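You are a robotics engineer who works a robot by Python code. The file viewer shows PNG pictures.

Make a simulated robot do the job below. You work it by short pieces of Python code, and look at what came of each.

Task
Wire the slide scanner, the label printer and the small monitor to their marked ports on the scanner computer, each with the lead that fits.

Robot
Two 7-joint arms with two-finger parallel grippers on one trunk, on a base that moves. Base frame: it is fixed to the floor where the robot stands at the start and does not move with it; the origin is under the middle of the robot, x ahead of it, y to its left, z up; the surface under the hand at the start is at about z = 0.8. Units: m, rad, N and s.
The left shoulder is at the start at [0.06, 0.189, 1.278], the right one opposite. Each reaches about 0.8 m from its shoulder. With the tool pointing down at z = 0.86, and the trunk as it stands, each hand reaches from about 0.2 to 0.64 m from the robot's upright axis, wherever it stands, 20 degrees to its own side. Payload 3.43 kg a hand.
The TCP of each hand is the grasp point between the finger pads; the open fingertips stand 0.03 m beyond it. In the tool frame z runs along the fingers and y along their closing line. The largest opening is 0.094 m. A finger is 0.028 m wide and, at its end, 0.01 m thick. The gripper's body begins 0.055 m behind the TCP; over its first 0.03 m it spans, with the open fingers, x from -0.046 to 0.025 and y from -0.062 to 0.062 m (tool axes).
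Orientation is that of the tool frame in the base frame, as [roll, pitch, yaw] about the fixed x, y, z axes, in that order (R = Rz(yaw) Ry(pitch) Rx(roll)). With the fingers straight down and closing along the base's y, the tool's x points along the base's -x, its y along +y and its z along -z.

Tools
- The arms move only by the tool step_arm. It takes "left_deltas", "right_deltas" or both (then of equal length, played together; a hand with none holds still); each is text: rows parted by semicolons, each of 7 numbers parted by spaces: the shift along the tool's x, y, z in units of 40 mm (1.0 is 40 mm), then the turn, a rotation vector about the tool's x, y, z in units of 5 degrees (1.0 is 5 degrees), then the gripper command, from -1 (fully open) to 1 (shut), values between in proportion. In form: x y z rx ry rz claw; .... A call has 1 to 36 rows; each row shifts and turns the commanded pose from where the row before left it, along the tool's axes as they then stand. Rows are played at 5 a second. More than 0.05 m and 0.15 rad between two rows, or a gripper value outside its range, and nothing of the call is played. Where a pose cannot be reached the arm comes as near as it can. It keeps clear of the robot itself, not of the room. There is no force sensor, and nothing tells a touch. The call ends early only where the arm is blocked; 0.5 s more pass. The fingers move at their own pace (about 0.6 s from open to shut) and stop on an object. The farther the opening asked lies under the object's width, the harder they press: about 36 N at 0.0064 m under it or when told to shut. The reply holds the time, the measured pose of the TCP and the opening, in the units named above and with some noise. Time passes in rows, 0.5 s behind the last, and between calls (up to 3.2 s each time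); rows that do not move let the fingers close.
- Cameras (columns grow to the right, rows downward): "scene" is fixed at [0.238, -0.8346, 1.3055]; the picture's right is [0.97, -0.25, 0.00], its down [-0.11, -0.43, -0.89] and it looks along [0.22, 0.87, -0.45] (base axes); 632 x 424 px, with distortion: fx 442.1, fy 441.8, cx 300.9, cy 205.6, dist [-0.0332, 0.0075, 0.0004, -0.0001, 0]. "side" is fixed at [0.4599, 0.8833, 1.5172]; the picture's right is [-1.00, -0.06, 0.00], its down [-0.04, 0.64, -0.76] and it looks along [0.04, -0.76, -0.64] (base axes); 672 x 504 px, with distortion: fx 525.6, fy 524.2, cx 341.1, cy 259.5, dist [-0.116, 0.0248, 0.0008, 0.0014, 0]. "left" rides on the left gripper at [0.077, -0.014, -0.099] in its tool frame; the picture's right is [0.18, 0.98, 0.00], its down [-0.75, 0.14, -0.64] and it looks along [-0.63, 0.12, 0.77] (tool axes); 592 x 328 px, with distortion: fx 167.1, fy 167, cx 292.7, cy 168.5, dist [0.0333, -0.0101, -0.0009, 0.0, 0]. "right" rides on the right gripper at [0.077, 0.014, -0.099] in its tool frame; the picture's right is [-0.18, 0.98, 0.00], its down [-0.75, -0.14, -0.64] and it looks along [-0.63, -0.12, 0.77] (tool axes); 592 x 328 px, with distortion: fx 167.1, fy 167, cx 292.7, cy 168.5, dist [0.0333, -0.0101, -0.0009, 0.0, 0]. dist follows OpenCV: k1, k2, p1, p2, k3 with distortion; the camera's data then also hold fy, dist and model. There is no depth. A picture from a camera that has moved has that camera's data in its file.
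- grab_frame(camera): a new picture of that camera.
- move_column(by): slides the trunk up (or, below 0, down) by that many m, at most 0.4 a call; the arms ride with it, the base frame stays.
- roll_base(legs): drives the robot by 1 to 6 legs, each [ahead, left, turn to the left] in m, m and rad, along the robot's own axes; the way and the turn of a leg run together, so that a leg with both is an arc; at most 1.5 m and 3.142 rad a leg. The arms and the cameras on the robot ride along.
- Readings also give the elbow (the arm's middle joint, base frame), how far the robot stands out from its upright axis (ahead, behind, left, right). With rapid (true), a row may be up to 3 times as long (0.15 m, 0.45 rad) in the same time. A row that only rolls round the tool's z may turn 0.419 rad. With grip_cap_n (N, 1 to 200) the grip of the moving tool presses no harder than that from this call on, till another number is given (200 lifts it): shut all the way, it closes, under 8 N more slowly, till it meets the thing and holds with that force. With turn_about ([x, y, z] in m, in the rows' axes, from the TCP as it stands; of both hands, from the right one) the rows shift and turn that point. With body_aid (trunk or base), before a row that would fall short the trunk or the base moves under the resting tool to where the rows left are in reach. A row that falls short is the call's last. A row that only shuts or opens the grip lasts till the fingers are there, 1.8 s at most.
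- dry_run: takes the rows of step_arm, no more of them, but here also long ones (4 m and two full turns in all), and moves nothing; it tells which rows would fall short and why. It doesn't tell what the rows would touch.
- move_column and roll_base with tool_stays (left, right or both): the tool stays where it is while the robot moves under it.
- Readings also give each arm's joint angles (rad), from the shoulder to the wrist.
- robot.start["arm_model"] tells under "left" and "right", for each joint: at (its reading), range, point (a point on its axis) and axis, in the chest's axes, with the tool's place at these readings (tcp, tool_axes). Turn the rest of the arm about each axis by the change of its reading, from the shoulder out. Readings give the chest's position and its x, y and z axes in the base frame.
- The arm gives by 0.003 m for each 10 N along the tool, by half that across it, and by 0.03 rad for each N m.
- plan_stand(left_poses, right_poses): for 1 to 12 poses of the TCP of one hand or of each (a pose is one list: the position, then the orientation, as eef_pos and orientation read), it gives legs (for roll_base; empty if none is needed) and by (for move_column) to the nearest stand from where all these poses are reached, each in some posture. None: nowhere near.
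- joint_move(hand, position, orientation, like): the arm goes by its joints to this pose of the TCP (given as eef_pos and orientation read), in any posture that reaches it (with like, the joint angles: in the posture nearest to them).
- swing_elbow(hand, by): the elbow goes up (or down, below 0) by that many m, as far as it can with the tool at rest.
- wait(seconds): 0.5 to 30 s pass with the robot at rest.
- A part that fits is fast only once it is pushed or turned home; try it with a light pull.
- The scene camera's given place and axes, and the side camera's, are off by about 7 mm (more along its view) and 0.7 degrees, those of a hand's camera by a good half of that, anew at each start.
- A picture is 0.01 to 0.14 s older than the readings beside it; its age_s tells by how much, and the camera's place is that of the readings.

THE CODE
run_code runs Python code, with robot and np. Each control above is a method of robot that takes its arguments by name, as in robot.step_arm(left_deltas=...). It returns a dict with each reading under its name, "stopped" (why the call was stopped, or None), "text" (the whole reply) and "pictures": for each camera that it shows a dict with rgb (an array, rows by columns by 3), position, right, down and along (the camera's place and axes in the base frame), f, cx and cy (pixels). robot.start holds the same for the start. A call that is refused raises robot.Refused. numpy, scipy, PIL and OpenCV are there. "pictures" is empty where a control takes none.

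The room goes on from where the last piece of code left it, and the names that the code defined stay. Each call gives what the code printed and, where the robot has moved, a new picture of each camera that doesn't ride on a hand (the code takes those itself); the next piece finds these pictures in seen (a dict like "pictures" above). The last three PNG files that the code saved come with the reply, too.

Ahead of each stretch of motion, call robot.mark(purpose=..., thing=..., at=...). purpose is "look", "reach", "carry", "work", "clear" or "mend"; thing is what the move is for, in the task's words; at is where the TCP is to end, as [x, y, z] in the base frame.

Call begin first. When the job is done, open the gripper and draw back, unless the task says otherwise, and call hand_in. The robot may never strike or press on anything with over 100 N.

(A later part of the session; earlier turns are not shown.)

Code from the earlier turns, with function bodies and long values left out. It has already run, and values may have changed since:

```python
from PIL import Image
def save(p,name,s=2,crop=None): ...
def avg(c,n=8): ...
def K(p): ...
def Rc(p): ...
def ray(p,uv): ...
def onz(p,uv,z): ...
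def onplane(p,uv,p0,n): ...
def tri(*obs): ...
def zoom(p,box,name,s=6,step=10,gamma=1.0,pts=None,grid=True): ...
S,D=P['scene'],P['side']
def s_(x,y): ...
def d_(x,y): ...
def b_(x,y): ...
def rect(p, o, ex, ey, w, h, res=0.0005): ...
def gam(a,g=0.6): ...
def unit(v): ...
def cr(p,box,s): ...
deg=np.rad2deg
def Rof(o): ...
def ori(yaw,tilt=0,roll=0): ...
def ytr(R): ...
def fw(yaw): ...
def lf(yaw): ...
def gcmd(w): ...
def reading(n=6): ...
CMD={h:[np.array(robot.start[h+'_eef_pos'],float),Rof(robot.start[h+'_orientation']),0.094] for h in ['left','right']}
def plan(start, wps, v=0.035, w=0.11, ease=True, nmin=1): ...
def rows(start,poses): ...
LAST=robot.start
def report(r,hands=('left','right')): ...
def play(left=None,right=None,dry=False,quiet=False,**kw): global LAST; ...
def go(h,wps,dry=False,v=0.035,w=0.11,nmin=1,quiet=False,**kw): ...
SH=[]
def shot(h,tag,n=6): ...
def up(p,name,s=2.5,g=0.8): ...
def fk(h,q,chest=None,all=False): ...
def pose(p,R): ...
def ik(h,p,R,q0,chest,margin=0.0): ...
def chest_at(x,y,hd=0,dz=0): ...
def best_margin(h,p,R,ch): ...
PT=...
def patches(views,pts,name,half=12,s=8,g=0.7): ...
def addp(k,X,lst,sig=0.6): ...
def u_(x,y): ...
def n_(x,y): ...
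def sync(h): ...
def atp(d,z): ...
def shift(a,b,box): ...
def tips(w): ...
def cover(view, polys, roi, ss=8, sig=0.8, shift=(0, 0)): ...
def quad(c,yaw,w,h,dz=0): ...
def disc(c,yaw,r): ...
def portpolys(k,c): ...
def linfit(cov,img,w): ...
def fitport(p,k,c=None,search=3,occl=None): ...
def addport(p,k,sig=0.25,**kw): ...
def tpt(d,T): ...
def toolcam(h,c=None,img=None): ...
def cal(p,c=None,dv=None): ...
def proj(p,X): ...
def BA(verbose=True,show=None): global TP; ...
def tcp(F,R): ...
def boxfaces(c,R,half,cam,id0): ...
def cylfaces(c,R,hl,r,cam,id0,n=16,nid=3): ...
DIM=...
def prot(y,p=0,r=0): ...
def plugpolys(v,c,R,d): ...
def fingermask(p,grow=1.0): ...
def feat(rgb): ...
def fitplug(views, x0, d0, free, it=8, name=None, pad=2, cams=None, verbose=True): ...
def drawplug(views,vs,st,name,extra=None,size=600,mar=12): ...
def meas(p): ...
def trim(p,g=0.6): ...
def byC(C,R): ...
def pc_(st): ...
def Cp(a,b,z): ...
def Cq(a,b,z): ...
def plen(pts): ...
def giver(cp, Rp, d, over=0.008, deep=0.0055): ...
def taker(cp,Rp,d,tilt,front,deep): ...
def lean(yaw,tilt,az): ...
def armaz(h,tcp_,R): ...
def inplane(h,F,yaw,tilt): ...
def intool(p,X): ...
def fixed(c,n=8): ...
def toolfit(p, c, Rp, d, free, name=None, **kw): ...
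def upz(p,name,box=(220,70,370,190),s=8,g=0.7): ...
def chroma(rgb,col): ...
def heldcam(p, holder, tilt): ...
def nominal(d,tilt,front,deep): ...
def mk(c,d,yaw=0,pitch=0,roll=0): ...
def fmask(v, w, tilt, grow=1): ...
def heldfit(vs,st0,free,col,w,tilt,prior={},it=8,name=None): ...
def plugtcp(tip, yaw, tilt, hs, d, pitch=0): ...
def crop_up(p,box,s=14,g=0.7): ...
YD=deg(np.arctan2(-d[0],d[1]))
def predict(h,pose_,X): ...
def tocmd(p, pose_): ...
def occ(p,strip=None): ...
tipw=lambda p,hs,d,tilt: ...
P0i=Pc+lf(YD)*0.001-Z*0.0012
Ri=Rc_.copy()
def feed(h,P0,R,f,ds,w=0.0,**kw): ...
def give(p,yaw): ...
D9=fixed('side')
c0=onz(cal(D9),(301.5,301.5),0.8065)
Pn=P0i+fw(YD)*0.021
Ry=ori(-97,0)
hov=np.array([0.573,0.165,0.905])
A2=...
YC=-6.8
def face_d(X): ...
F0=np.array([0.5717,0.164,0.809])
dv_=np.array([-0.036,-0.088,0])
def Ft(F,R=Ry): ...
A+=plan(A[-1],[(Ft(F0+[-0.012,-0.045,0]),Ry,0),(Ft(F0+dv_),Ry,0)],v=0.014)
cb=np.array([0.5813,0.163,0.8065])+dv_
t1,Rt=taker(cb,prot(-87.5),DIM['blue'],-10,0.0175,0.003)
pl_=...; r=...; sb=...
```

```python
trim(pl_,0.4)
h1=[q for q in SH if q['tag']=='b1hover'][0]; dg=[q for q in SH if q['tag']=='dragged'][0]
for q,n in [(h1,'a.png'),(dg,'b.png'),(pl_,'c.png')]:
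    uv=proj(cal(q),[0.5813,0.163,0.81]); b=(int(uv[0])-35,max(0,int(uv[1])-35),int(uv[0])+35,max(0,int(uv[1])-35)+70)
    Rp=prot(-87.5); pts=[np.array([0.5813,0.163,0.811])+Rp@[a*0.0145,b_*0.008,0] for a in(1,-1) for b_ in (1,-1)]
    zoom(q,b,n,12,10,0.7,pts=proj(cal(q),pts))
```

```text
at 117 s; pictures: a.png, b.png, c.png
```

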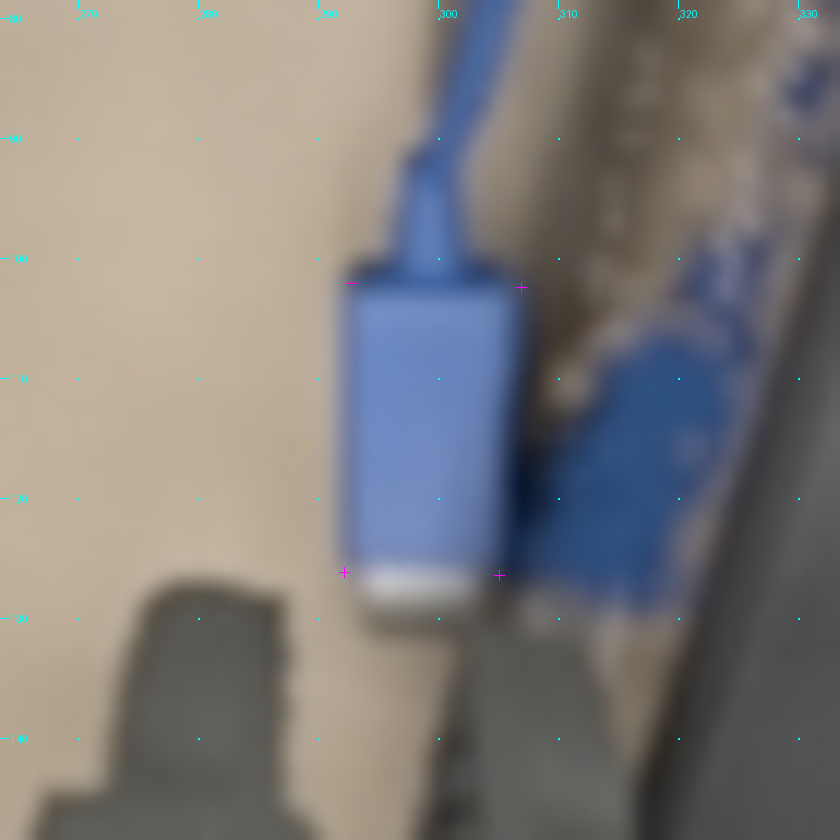

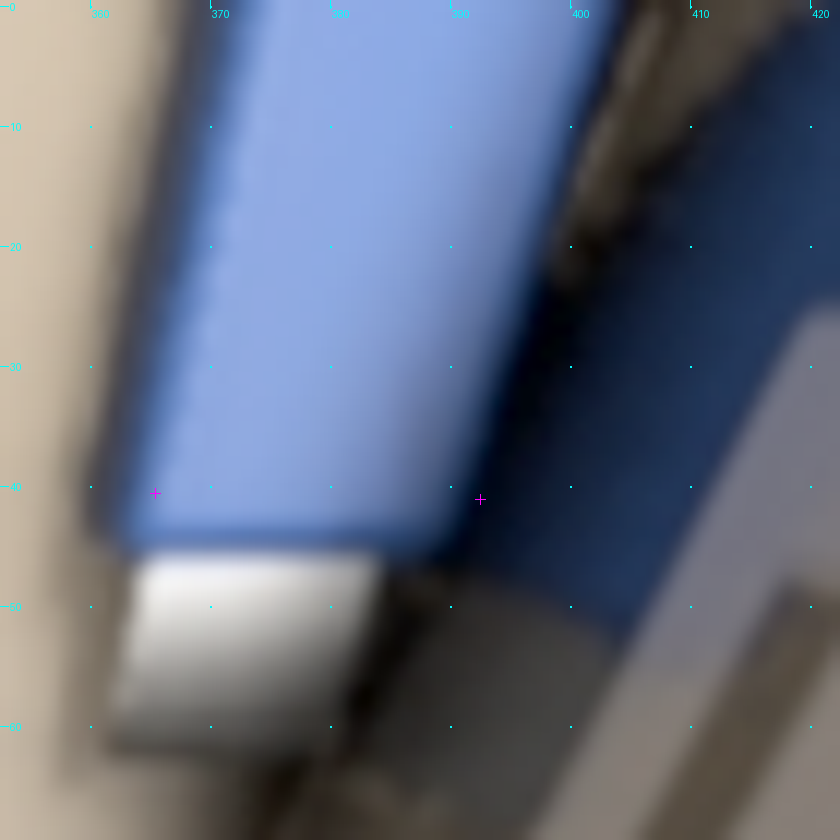

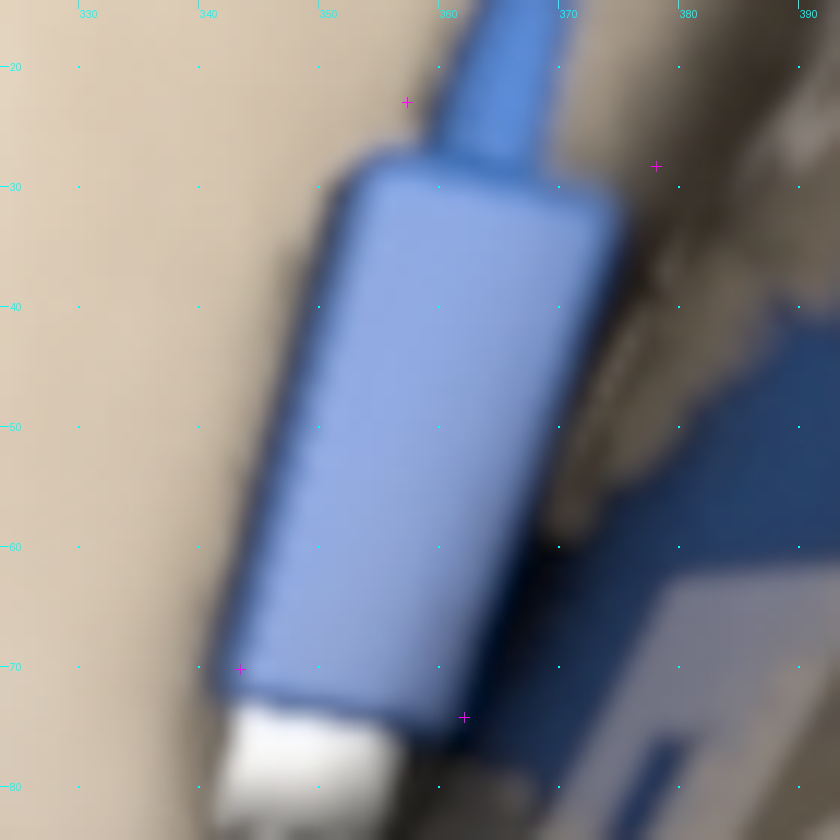

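```python
X,e=tri((cal(h1),(298.6,125.5)),(cal(dg),(375.5,45.3)),(cal(pl_),(351.3,74.1))); print('front top',X,e)
X2,e=tri((cal(h1),(299.3,102.2)),(cal(pl_),(364.2,28.4))); print('rear top',X2,e, np.linalg.norm(X-X2))
print('rear by side',tri((cal(h1),(299.3,102.2)),(cal(pl_),(364.2,28.4)),(cal(D9),(301.5,307.8))))
print([ (q['tag'],meas(q).round(4),fk('left',LAST['left_joint angles'])[0].round(4)) for q in [pl_]])
```

```text
front top [0.5825 0.1469 0.8062] [array([0.3, 0.4]), array([ 0.2, -1.6]), array([-0.5,  0.5])]
rear top [0.5801 0.1764 0.8072] [array([-0.1, -0.1]), array([0.2, 0.2])] 0.02956548369976676
rear by side (array([0.5804, 0.1764, 0.8073]), [array([ 0.2, -0. ]), array([0.7, 0.3]), array([0.4, 0.1])])
[('b1hov2', array([0.5451, 0.0812, 0.8582]), array([0.5428, 0.0821, 0.8601]))]
at 117 s; pictures: none, as the robot has not moved
```

```python
F0=np.array([0.5718,0.1625,0.805])
robot.mark(purpose='mend',thing='second blue plug, slid clear of the computer',at=list(Ft(F0)))
A=plan(CMD['left'],[(Ft(F0+[-0.012,-0.04,0.022]),ori(-95,-3),0.0),(Ft(F0+[-0.001,-0.002,0.014]),Ry,0.0),(Ft(F0+[0,0,0.005]),Ry,0.0)],v=0.016)+[[Ft(F0+[0,0,0.002]),Ry,0.0],[Ft(F0),Ry,0.0]]
r=play(left=A); p=shot('left','press2'); print(give(p,0)); upz(p,'a.png')
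```

```text
left t 118.9 pos [0.5739 0.1631 0.8405] ytr [-97.2  -0.1   0. ] err mm [2.1 0.6 5.5] rot [ 0.05 -0.04 -0.15] grip 0.0 stopped None
(array([1.1, 0.9, 4.8]), array([ 0.05, -0.04, -0.15]))
at 119 s; pictures: scene, side, a.png
```

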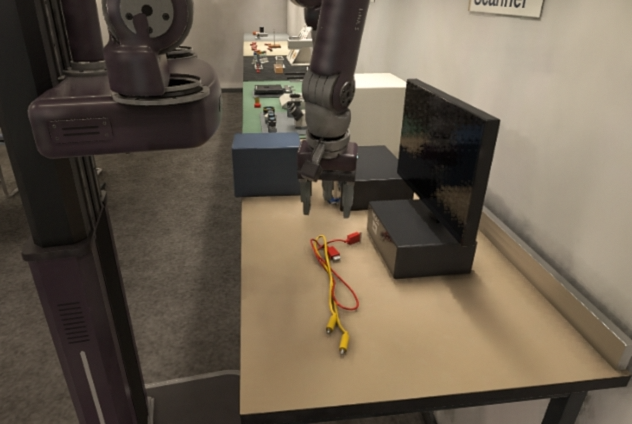

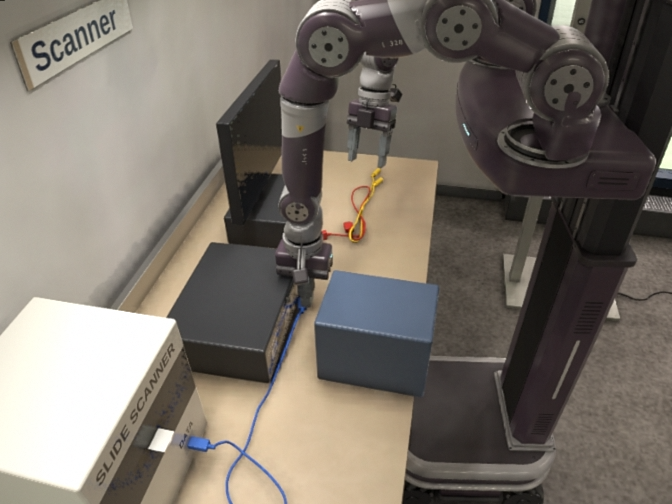

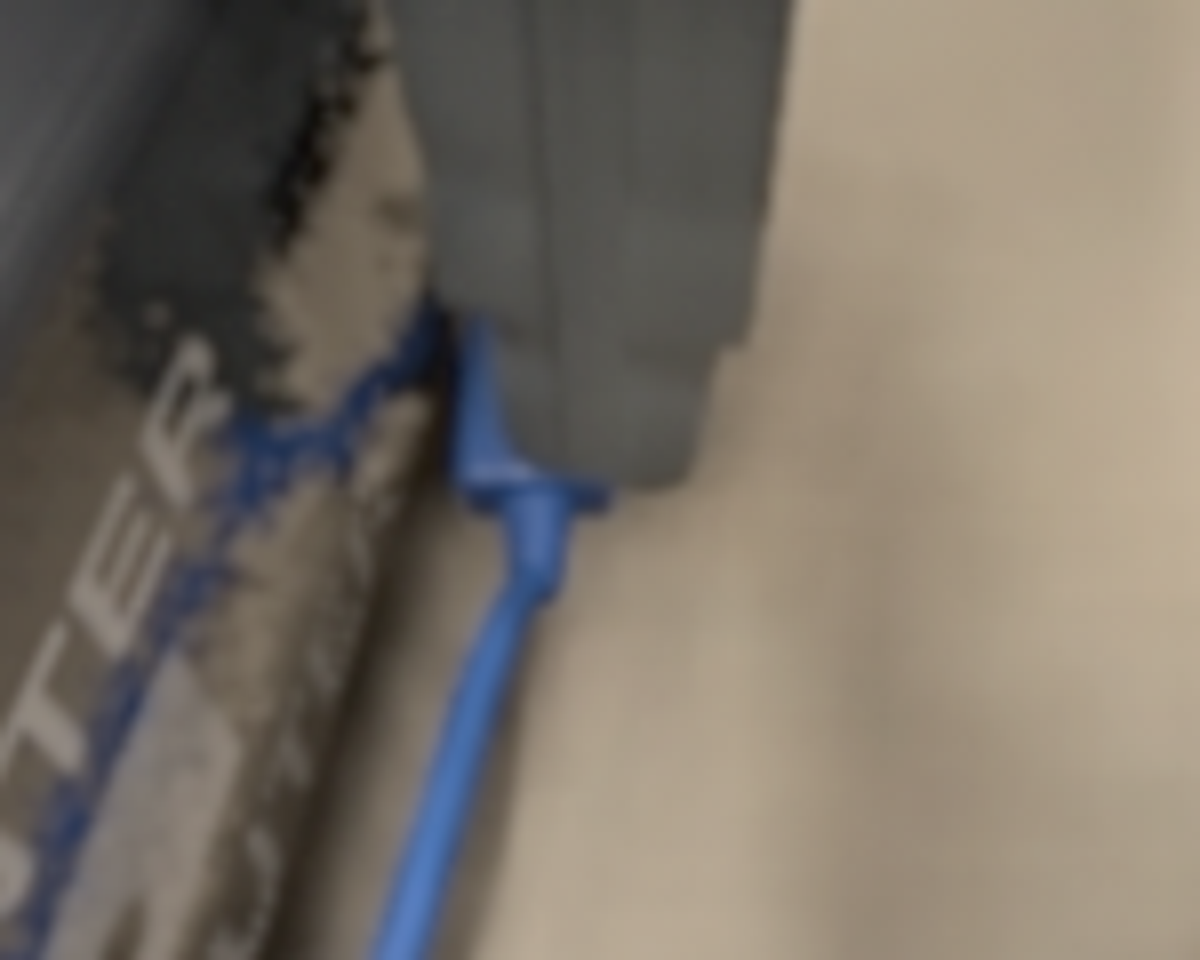

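```python
ZT=0.801
F0[2]=0.807; dv_=np.array([-0.036,-0.086,0])
robot.mark(purpose='mend',thing='second blue plug, slid clear of the computer',at=list(Ft(F0+dv_)))
A=plan(CMD['left'],[(Ft(F0+[-0.002,-0.006,0]),Ry,0),(Ft(F0+[-0.013,-0.045,0]),Ry,0),(Ft(F0+dv_),Ry,0)],v=0.013)
r=play(left=A); p=shot('left','dragged2'); print(give(p,0))
cb=np.array([0.5813,0.1617,0.8055])+dv_
t1,Rt=taker(cb,prot(-87.5),DIM['blue'],-10,0.0175,0.003)
a=p['rgb'][125:140,290:315].astype(int); nblue=((a[...,2]-a[...,0])>25).sum(); print(nblue)
if nblue>30:
    robot.mark(purpose='reach',thing='second blue plug',at=list(t1))
    r=go('left',[(Ft(F0+dv_+[0,0,0.014]),Ry,0.0),(t1+[0,0,0.02],Rt,0.04)],v=0.012,w=0.06); print(r['left_joint angles'])
    pl_=shot('left','b1hov3'); upz(pl_,'a.png')
    sb=fitplug([pl_],[*cb,-87.5,0,0],DIM['blue'],['x','y','yaw'],name='b.png')
else: upz(p,'a.png')
```

```text
STOPPED clock: 120.0
left_eef_pos: [0.568, 0.1512, 0.8396]
left_orientation: [-3.138, -0.002, 1.446]
left_grip_width: 0.0
left_joint angles: [-0.106, 1.143, 0.401, 1.518, -0.033, 0.079, -1.557]
left_elbow: [0.5109, 0.1572, 1.3112]
right_eef_pos: [0.4659, -0.1607, 0.9693]
right_orientation: [3.14, 0.208, -1.971]
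right_grip_width: 0.0602
right_joint angles: [0.049, 0.604, 0.545, 2.162, -0.686, -0.312, -0.55]
right_elbow: [0.4605, -0.1996, 1.4401]
left joints allow a turn about the tool's z of: [1.396, -4.538]
trunk travel left (down, up): [-0.85, 0.14]
robot x, y, heading: [0.1498, -0.0012, -0.005]
stands out: [0.47, 0.246, 0.261, 0.273]
chest position: [0.1516, 0.0, 1.2774]
chest axes: [[1.0, 0.0008, -0.002], [-0.0008, 1.0, 0.0], [0.002, 0.0, 1.0]]
stopped in row 4 (left hand): the arm was blocked; the commanded pose is now the measured one
left t 120.0 pos [0.568  0.1512 0.8396] ytr [-97.1  -0.1  -0.2] err mm [32.2 74.7  2.6] rot [ 0.14  0.19 -0.15] grip 0.0 stopped stopped in row 4 (left hand): the arm was blocked; the commanded pose is now the measured one
(array([31.8, 74. ,  2.6]), array([ 0.14,  0.19, -0.15]))
176
left t 122.2 pos [0.5732 0.1547 0.858 ] ytr [-88.1 -10.4   0.1] err mm [28.1 73.7  3.6] rot [ 0.38 -0.13 -0.62] grip 0.039 stopped None
[-0.188, 0.956, 0.719, 1.264, -0.641, 0.295, -0.726]
{'x': 0.5463, 'y': 0.0768, 'z': 0.8055, 'yaw': -90.1519, 'pitch': 0.0, 'roll': 0.0} rms 3.25
at 122 s; pictures: scene, side, a.png, b.png
```

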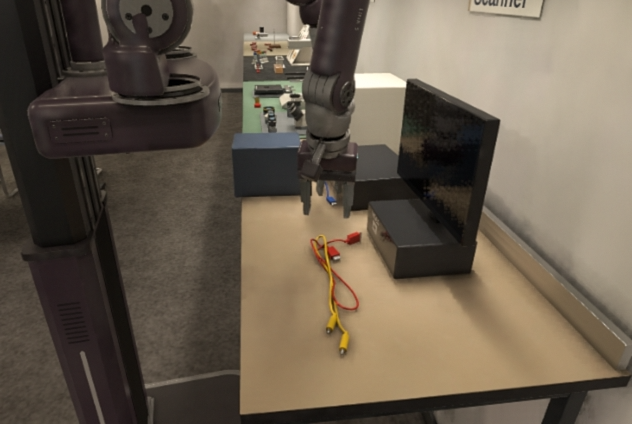

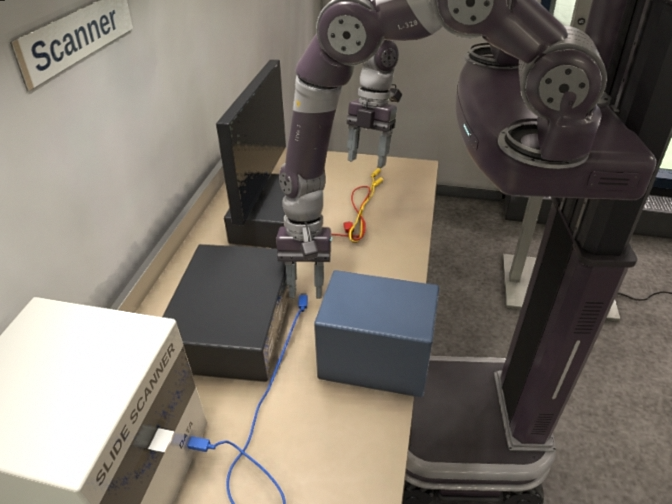

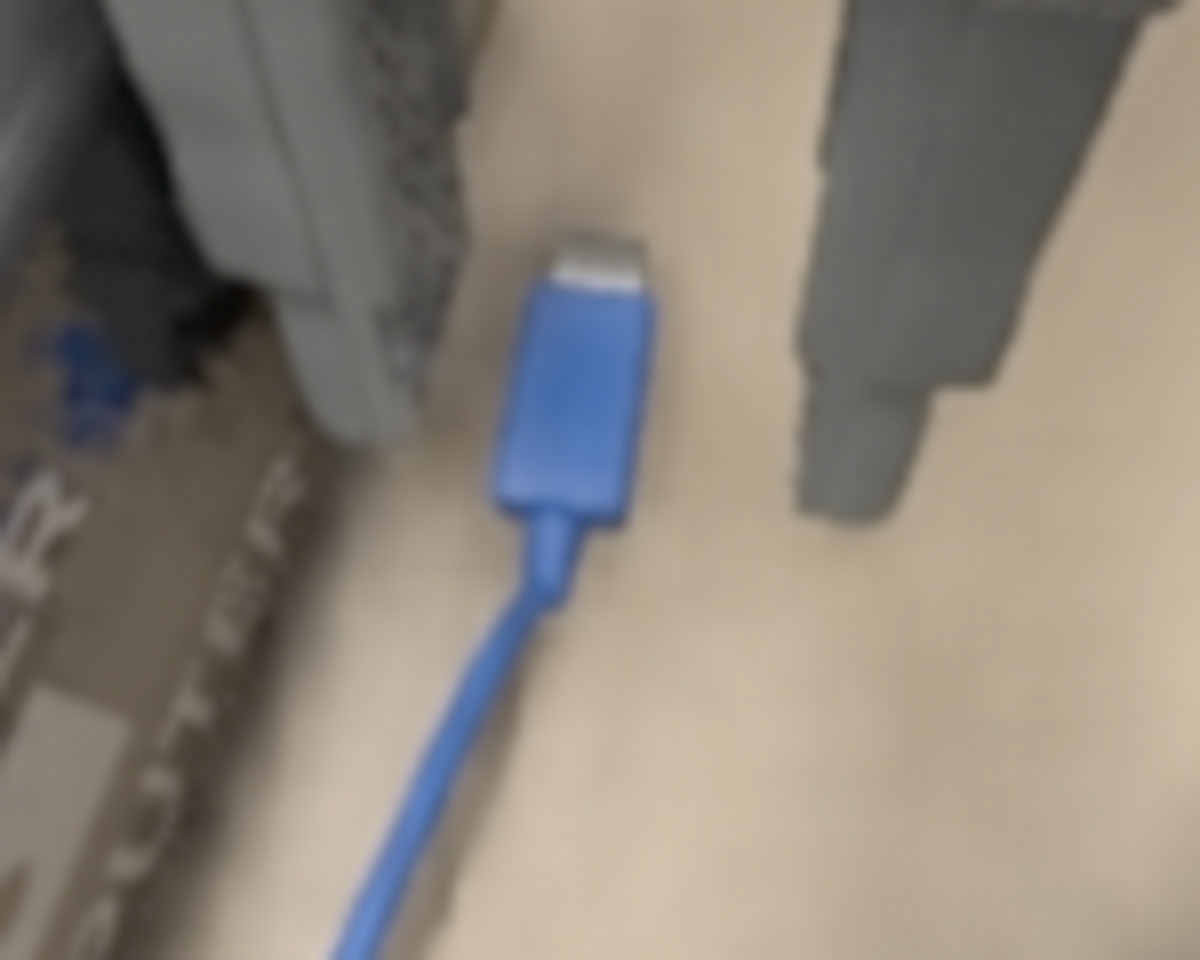

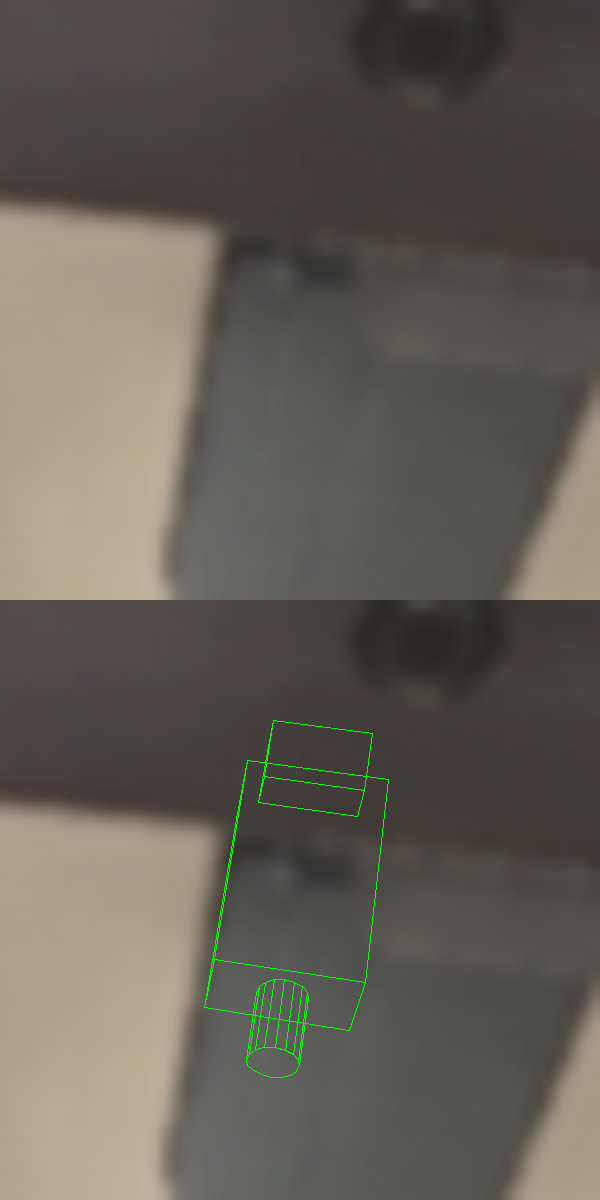

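```python
class Stop(Exception): pass
def play(left=None,right=None,dry=False,quiet=False,**kw):
    global LAST
    pl={h:list(x) for h,x in (('left',left),('right',right)) if x is not None}
    n=max(len(x) for x in pl.values())
    for h in pl: pl[h]+= [pl[h][-1]]*(n-len(pl[h]))
    k=int(np.ceil(n/36)); m=int(np.ceil(n/k))
    if dry:
        r=robot.dry_run(**{h+'_deltas':rows(CMD[h],pl[h][::-1][::k][::-1]) for h in pl}); print(r['text']); return r
    for i in range(0,n,m):
        r=robot.step_arm(**{h+'_deltas':rows(CMD[h],pl[h][i:i+m]) for h in pl},**kw); LAST=r
        for h in pl: CMD[h]=list(pl[h][i:i+m][-1])
        bad=[h for h in pl if np.linalg.norm(np.array(r[h+'_eef_pos'])-CMD[h][0])>0.012]
        if r['stopped'] or bad:
            print(r['text'])
            for h in pl: sync(h)
            raise Stop(str(r['stopped'])+str(bad))
    if not quiet: report(r,pl.keys())
    return r
# true command = where it stood after the stop + the rows played since
dg2=[q for q in SH if q['tag']=='dragged2'][0]
off=meas(dg2)-dg2['cmd'][0]; CMD['left'][0]=CMD['left'][0]+off; print('cmd',CMD['left'][0],'give',give(pl_,0))
Dn=fixed('side');Sn=fixed('scene')
zoom(Dn,(170,230,340,400),'a.png',7,10,0.6,pts=proj(cal(Dn),[PT['c1'],PT['c2']])); up(pl_,'b.png',g=0.6)
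zoom(Sn,(315,135,435,225),'c.png',9,10,0.6,pts=proj(cal(Sn),[PT['c1'],PT['c2']]))
```

```text
cmd [0.5768 0.155  0.857 ] give (array([-3.2,  0.1,  0.9]), array([ 0.38, -0.13, -0.62]))
at 122 s; pictures: a.png, b.png, c.png
```

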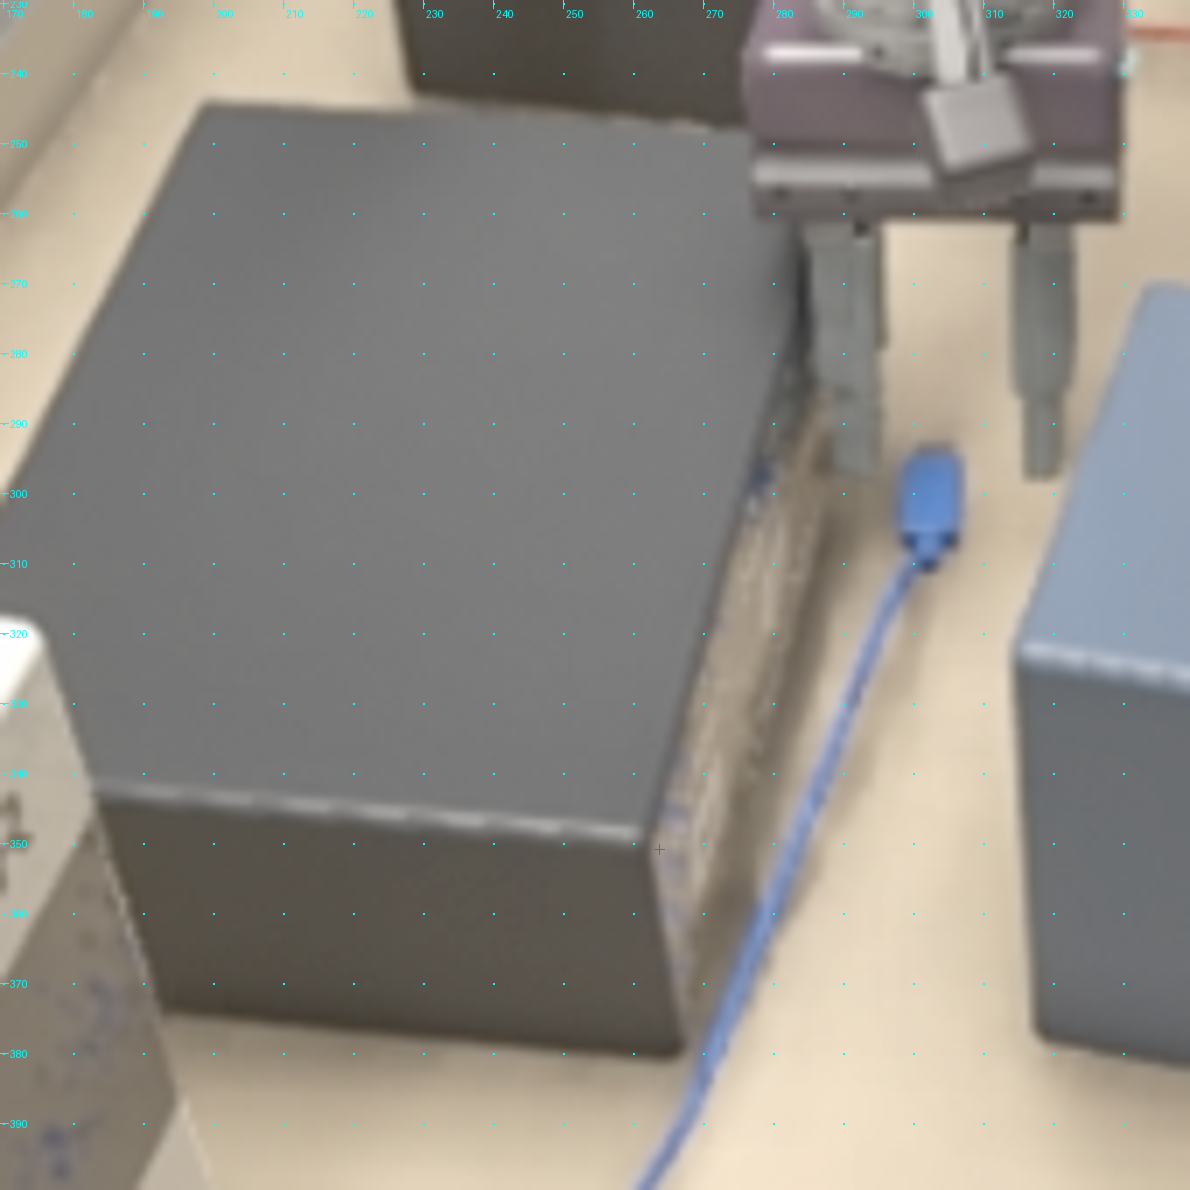

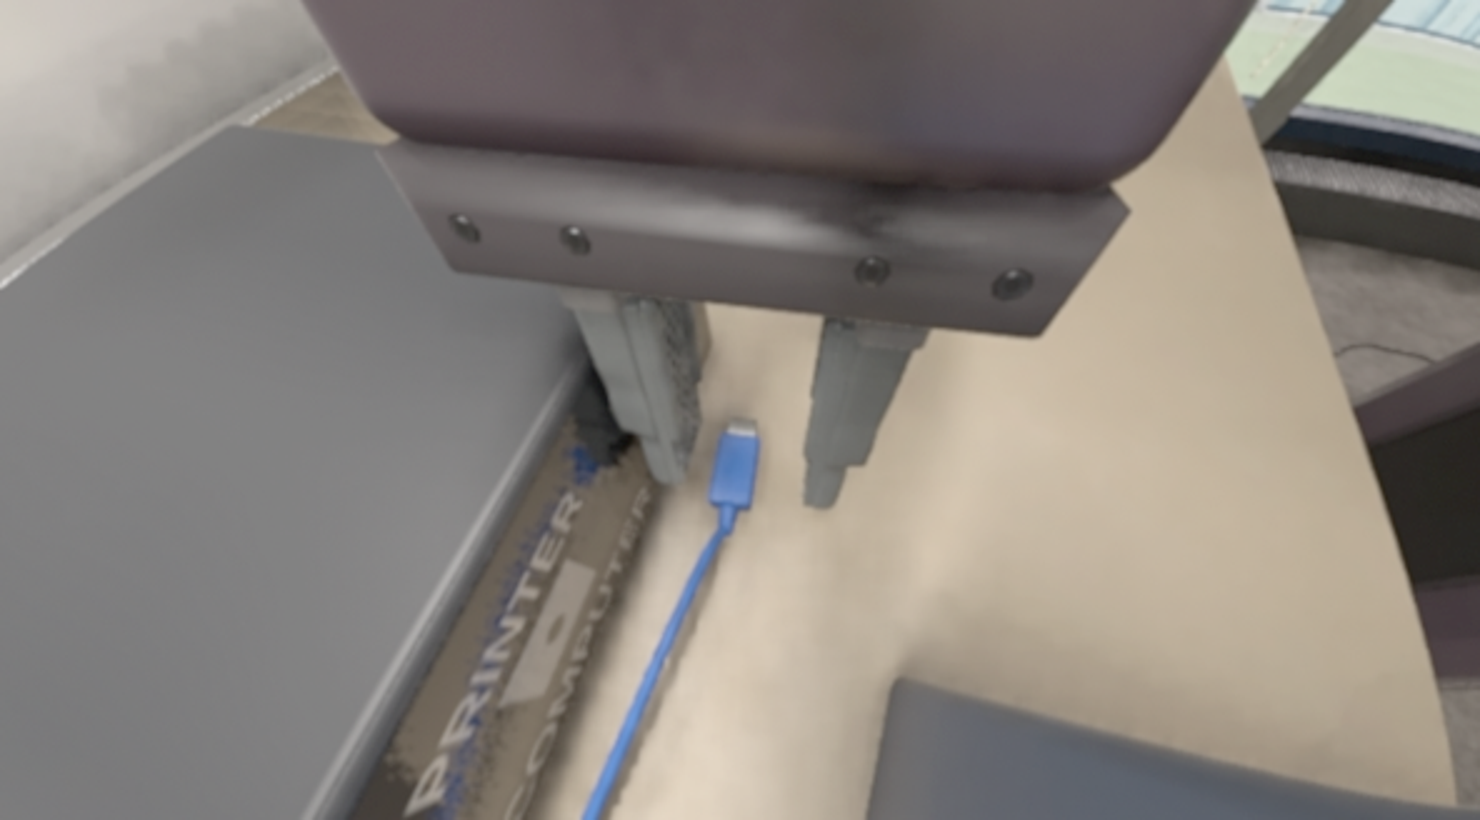

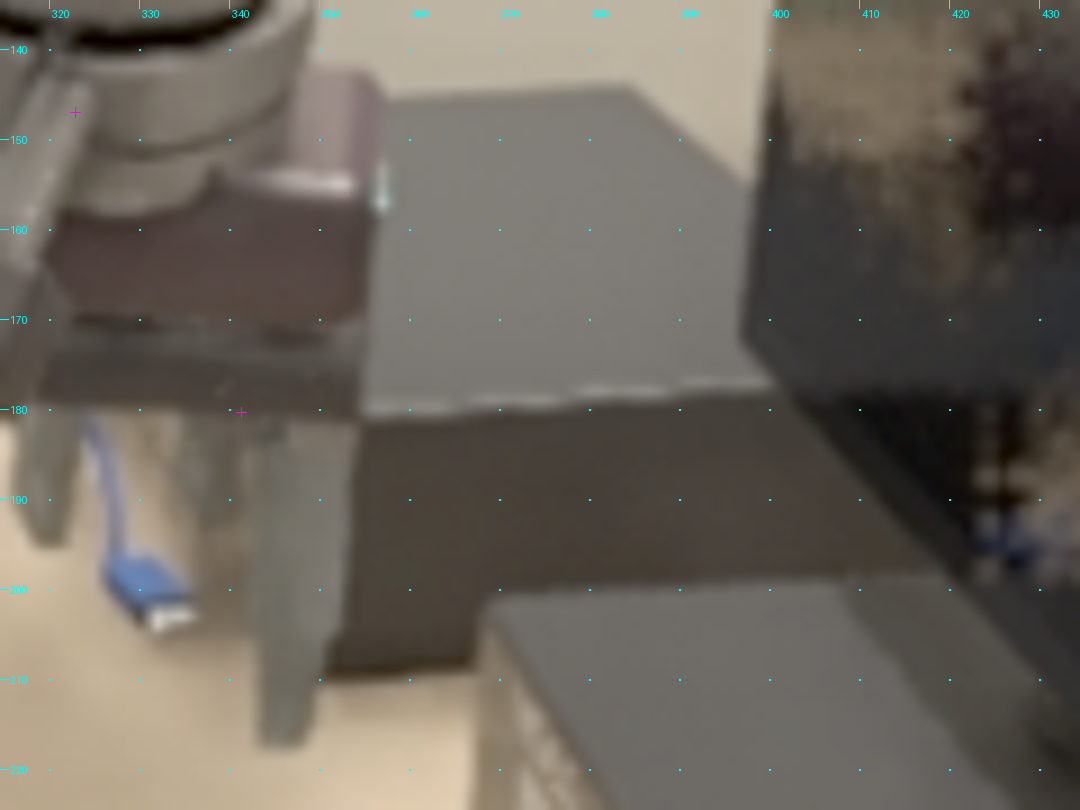

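```python
q=cal(pl_)
c0=onz(q,u_(735,468),0.8095); c0[2]=0.8055
sb=fitplug([pl_],[*c0,-87.5,0,0],DIM['blue'],['x','y','yaw'],name='b.png')
Dc=cal(Dn); z_=lambda x,y:(170+x/7-.5,230+y/7-.5)
c2n=onz(Dc,z_(647,835),0.8848); br=onz(Dc,z_(204,100),0.885); e1=onz(Dc,z_(790,330),0.885)
print('c2',c2n,'back right',br,'edge',e1, 'yaw from side edge',deg(np.arctan2(*(onz(Dc,z_(100,788),0.885)-onz(Dc,z_(635,833),0.885))[[1,0]])))
print('old yaw',deg(np.arctan2(*(onz(cal(D),d_(10,1062),0.885)-onz(cal(D),d_(312,1103),0.885))[[1,0]])))
E=[onz(q,u_(*uv),0.883) for uv in [(585,375),(470,578),(335,810)]]; print(E,deg(np.arctan2(-(E[2]-E[0])[0],(E[2]-E[0])[1])))
```

```text
{'x': 0.5807, 'y': 0.1573, 'z': 0.8055, 'yaw': -85.9879, 'pitch': 0.0, 'roll': 0.0} rms 7.01
c2 [0.6203 0.3478 0.8848] back right [0.7935 0.0868 0.885 ] edge [0.6123 0.1753 0.885 ] yaw from side edge -2.3627981665517557
old yaw -6.042106828085728
[array([0.611 , 0.1666, 0.883 ]), array([0.6137, 0.2134, 0.883 ]), array([0.6162, 0.2464, 0.883 ])] -3.7359311438142546
at 122 s; pictures: b.png
```

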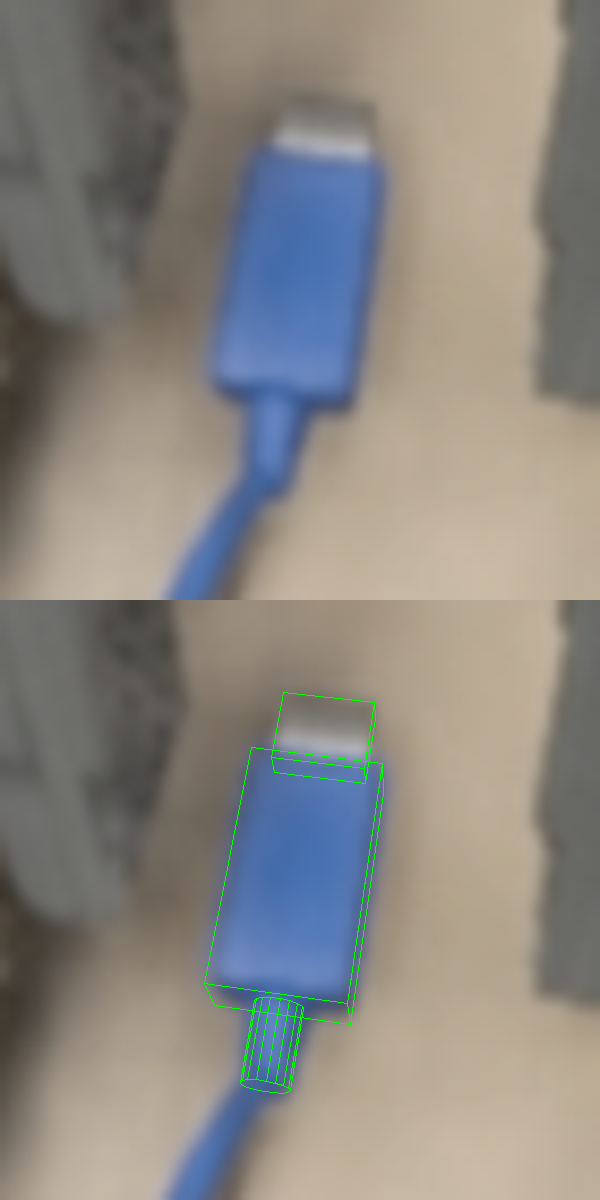

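```python
cb=pc_(sb)+[-0.0005,0,0]
t1,Rt=taker(cb,prot(-87.5,0,2),DIM['blue'],-5,0.021,0.0026); print(t1,ytr(Rt))
robot.mark(purpose='reach',thing='second blue plug',at=list(t1))
p0,R0,_=CMD['left']
A=[[p0+[-0.002,0,0],R0,0.024]]; A+=plan(A[-1],[(t1+[0,0,0.012],Rt,0.024),(t1,Rt,0.024)],v=0.006,w=0.05)
r=play(left=A); pl_=shot('left','b1pre'); print(give(pl_,0)); upz(pl_,'a.png')
s=fitplug([pl_],[*cb,-86,0,0],DIM['blue'],['x','y','yaw'],name='b.png',pad=1); print(ori(0,-5)@intool(pl_,pc_(s)),nominal(DIM['blue'],-5,0.021,0.0026))
```

```text
[0.579  0.1618 0.834 ] [-87.5  -5.    2. ]
left t 124.0 pos [0.5793 0.1628 0.8352] ytr [-87.5  -5.    1.9] err mm [0.3 1.  1.2] rot [0.04 0.14 0.04] grip 0.0242 stopped None
(array([0.1, 0.9, 1.1]), array([0.04, 0.14, 0.04]))
{'x': 0.5808, 'y': 0.1583, 'z': 0.8055, 'yaw': -88.6576, 'pitch': 0.0, 'roll': 0.0} rms 10.49
[ 0.0045  0.0005 -0.0296] [ 0.0045 -0.     -0.0285]
at 124 s; pictures: scene, side, a.png, b.png
```

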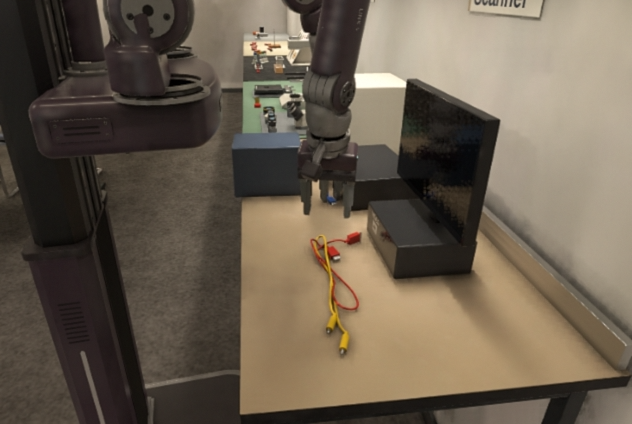

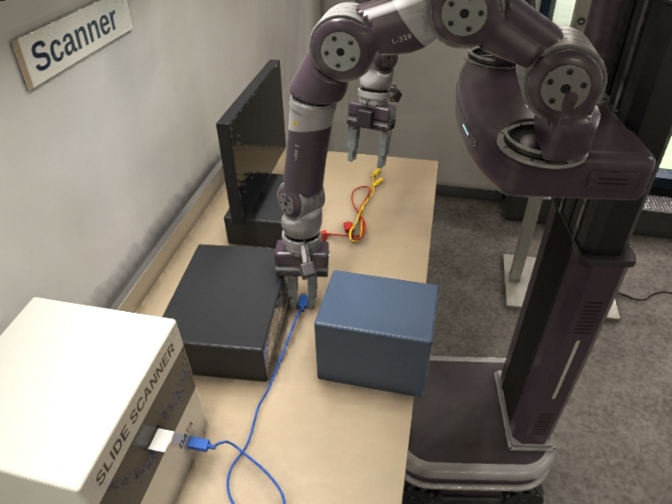

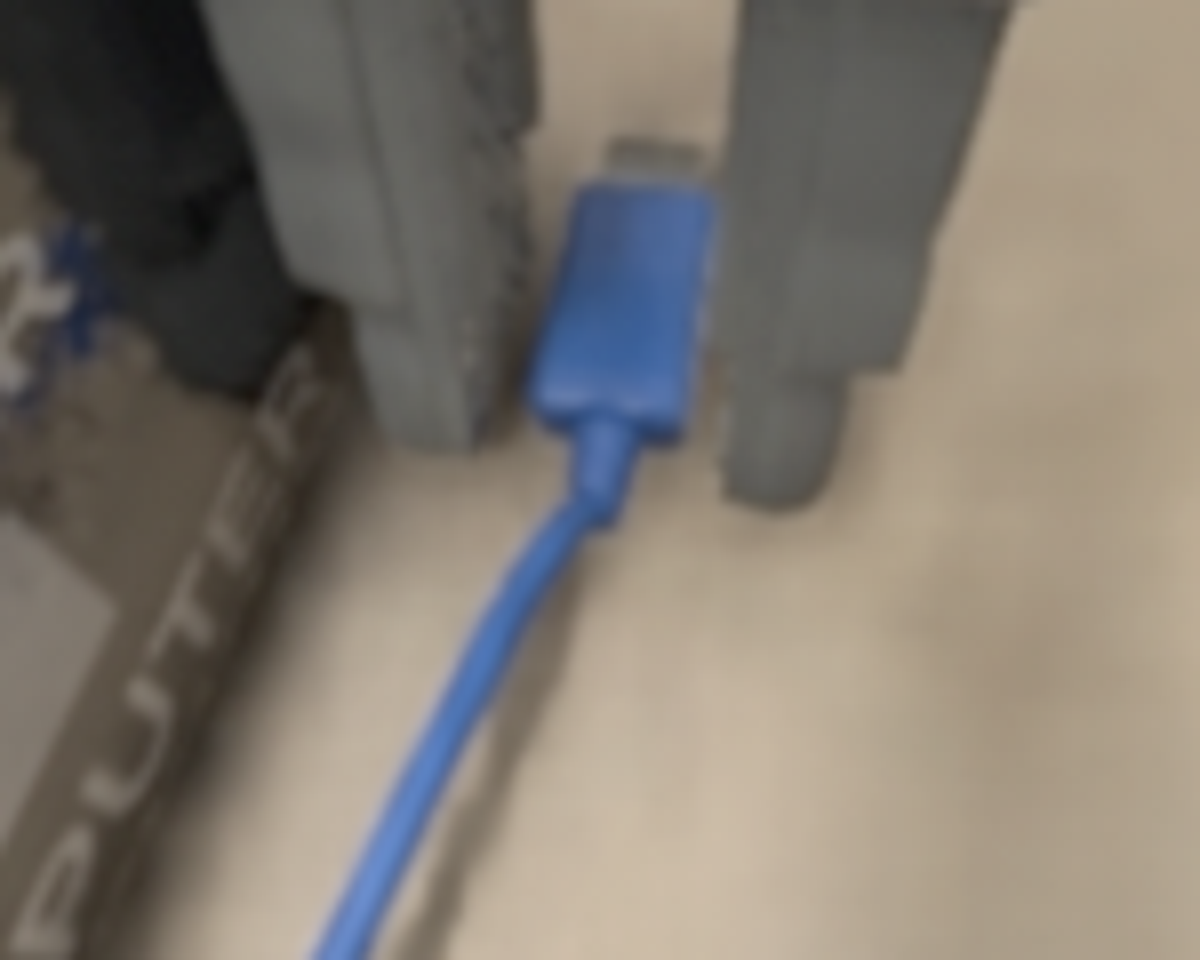

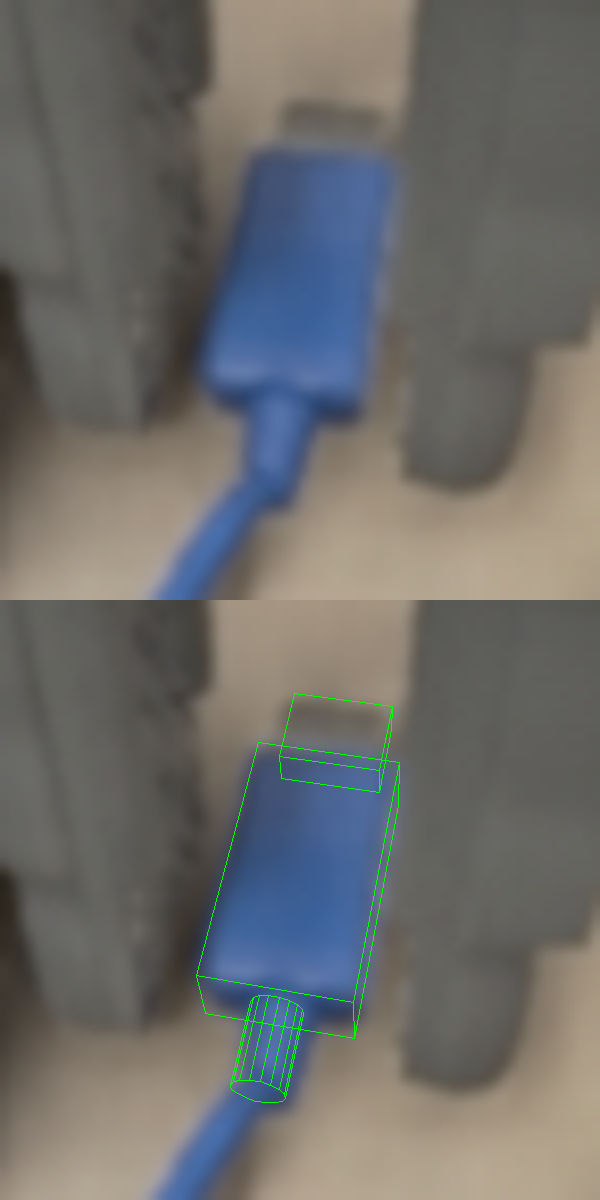

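```python
import inspect, time
print([(p['hand'],p['tag']) for p in SH])
pl=shot('left','b1pre'); sd0=fixed('side'); sc0=fixed('scene')
up(pl,'a.png'); 
Image.fromarray(gam(sd0['rgb'],0.8)).resize((1344,1008),Image.BICUBIC).save('b.png')
Image.fromarray(gam(sc0['rgb'],0.8)).resize((1264,848),Image.BICUBIC).save('c.png')
print(LAST['text'])
```

```text
[('left', 'start'), ('right', 'start'), ('left', 'prnfront'), ('left', 'overprn'), ('left', 'gap'), ('right', 'pile'), ('left', 'hook'), ('left', 'hook2'), ('left', 'gap2'), ('right', 'b2hover'), ('right', 'b2tip'), ('right', 'press'), ('right', 'rolled'), ('right', 'b2pre'), ('right', 'b2grip'), ('right', 'ho1'), ('left', 'ho1'), ('right', 'ho2'), ('left', 'ho2'), ('right', 'ho3'), ('left', 'ho3'), ('right', 'heap2'), ('right', 'heap3'), ('right', 'bundle'), ('right', 'strip1'), ('left', 'strip1'), ('right', 'strip3'), ('right', 'heap4'), ('left', 'aftertug'), ('left', 'data1'), ('left', 'data2'), ('left', 'data3'), ('left', 'data4'), ('left', 'data5'), ('left', 'data6'), ('left', 'data7'), ('left', 'data8'), ('left', 'b1hover'), ('left', 'dragged'), ('left', 'b1hov2'), ('left', 'press2'), ('left', 'dragged2'), ('left', 'b1hov3'), ('left', 'b1pre')]
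clock: 124.0
left_eef_pos: [0.5793, 0.1628, 0.8352]
left_orientation: [3.109, -0.088, 1.618]
left_grip_width: 0.0242
left_joint angles: [-0.124, 1.031, 0.686, 1.264, -0.588, 0.169, -0.824]
left_elbow: [0.4973, 0.1552, 1.3024]
right_eef_pos: [0.4646, -0.1602, 0.9676]
right_orientation: [3.14, 0.21, -1.971]
right_grip_width: 0.0602
right_joint angles: [0.049, 0.604, 0.546, 2.162, -0.684, -0.312, -0.552]
right_elbow: [0.4605, -0.1996, 1.4401]
left joints allow a turn about the tool's z of: [2.967, -4.189]
trunk travel left (down, up): [-0.85, 0.14]
robot x, y, heading: [0.1498, -0.0012, -0.005]
stands out: [0.478, 0.246, 0.262, 0.273]
chest position: [0.1509, -0.0005, 1.2782]
chest axes: [[1.0, 0.0009, -0.0018], [-0.0009, 1.0, 0.0002], [0.0018, -0.0002, 1.0]]
at 124 s; pictures: a.png, b.png, c.png
```

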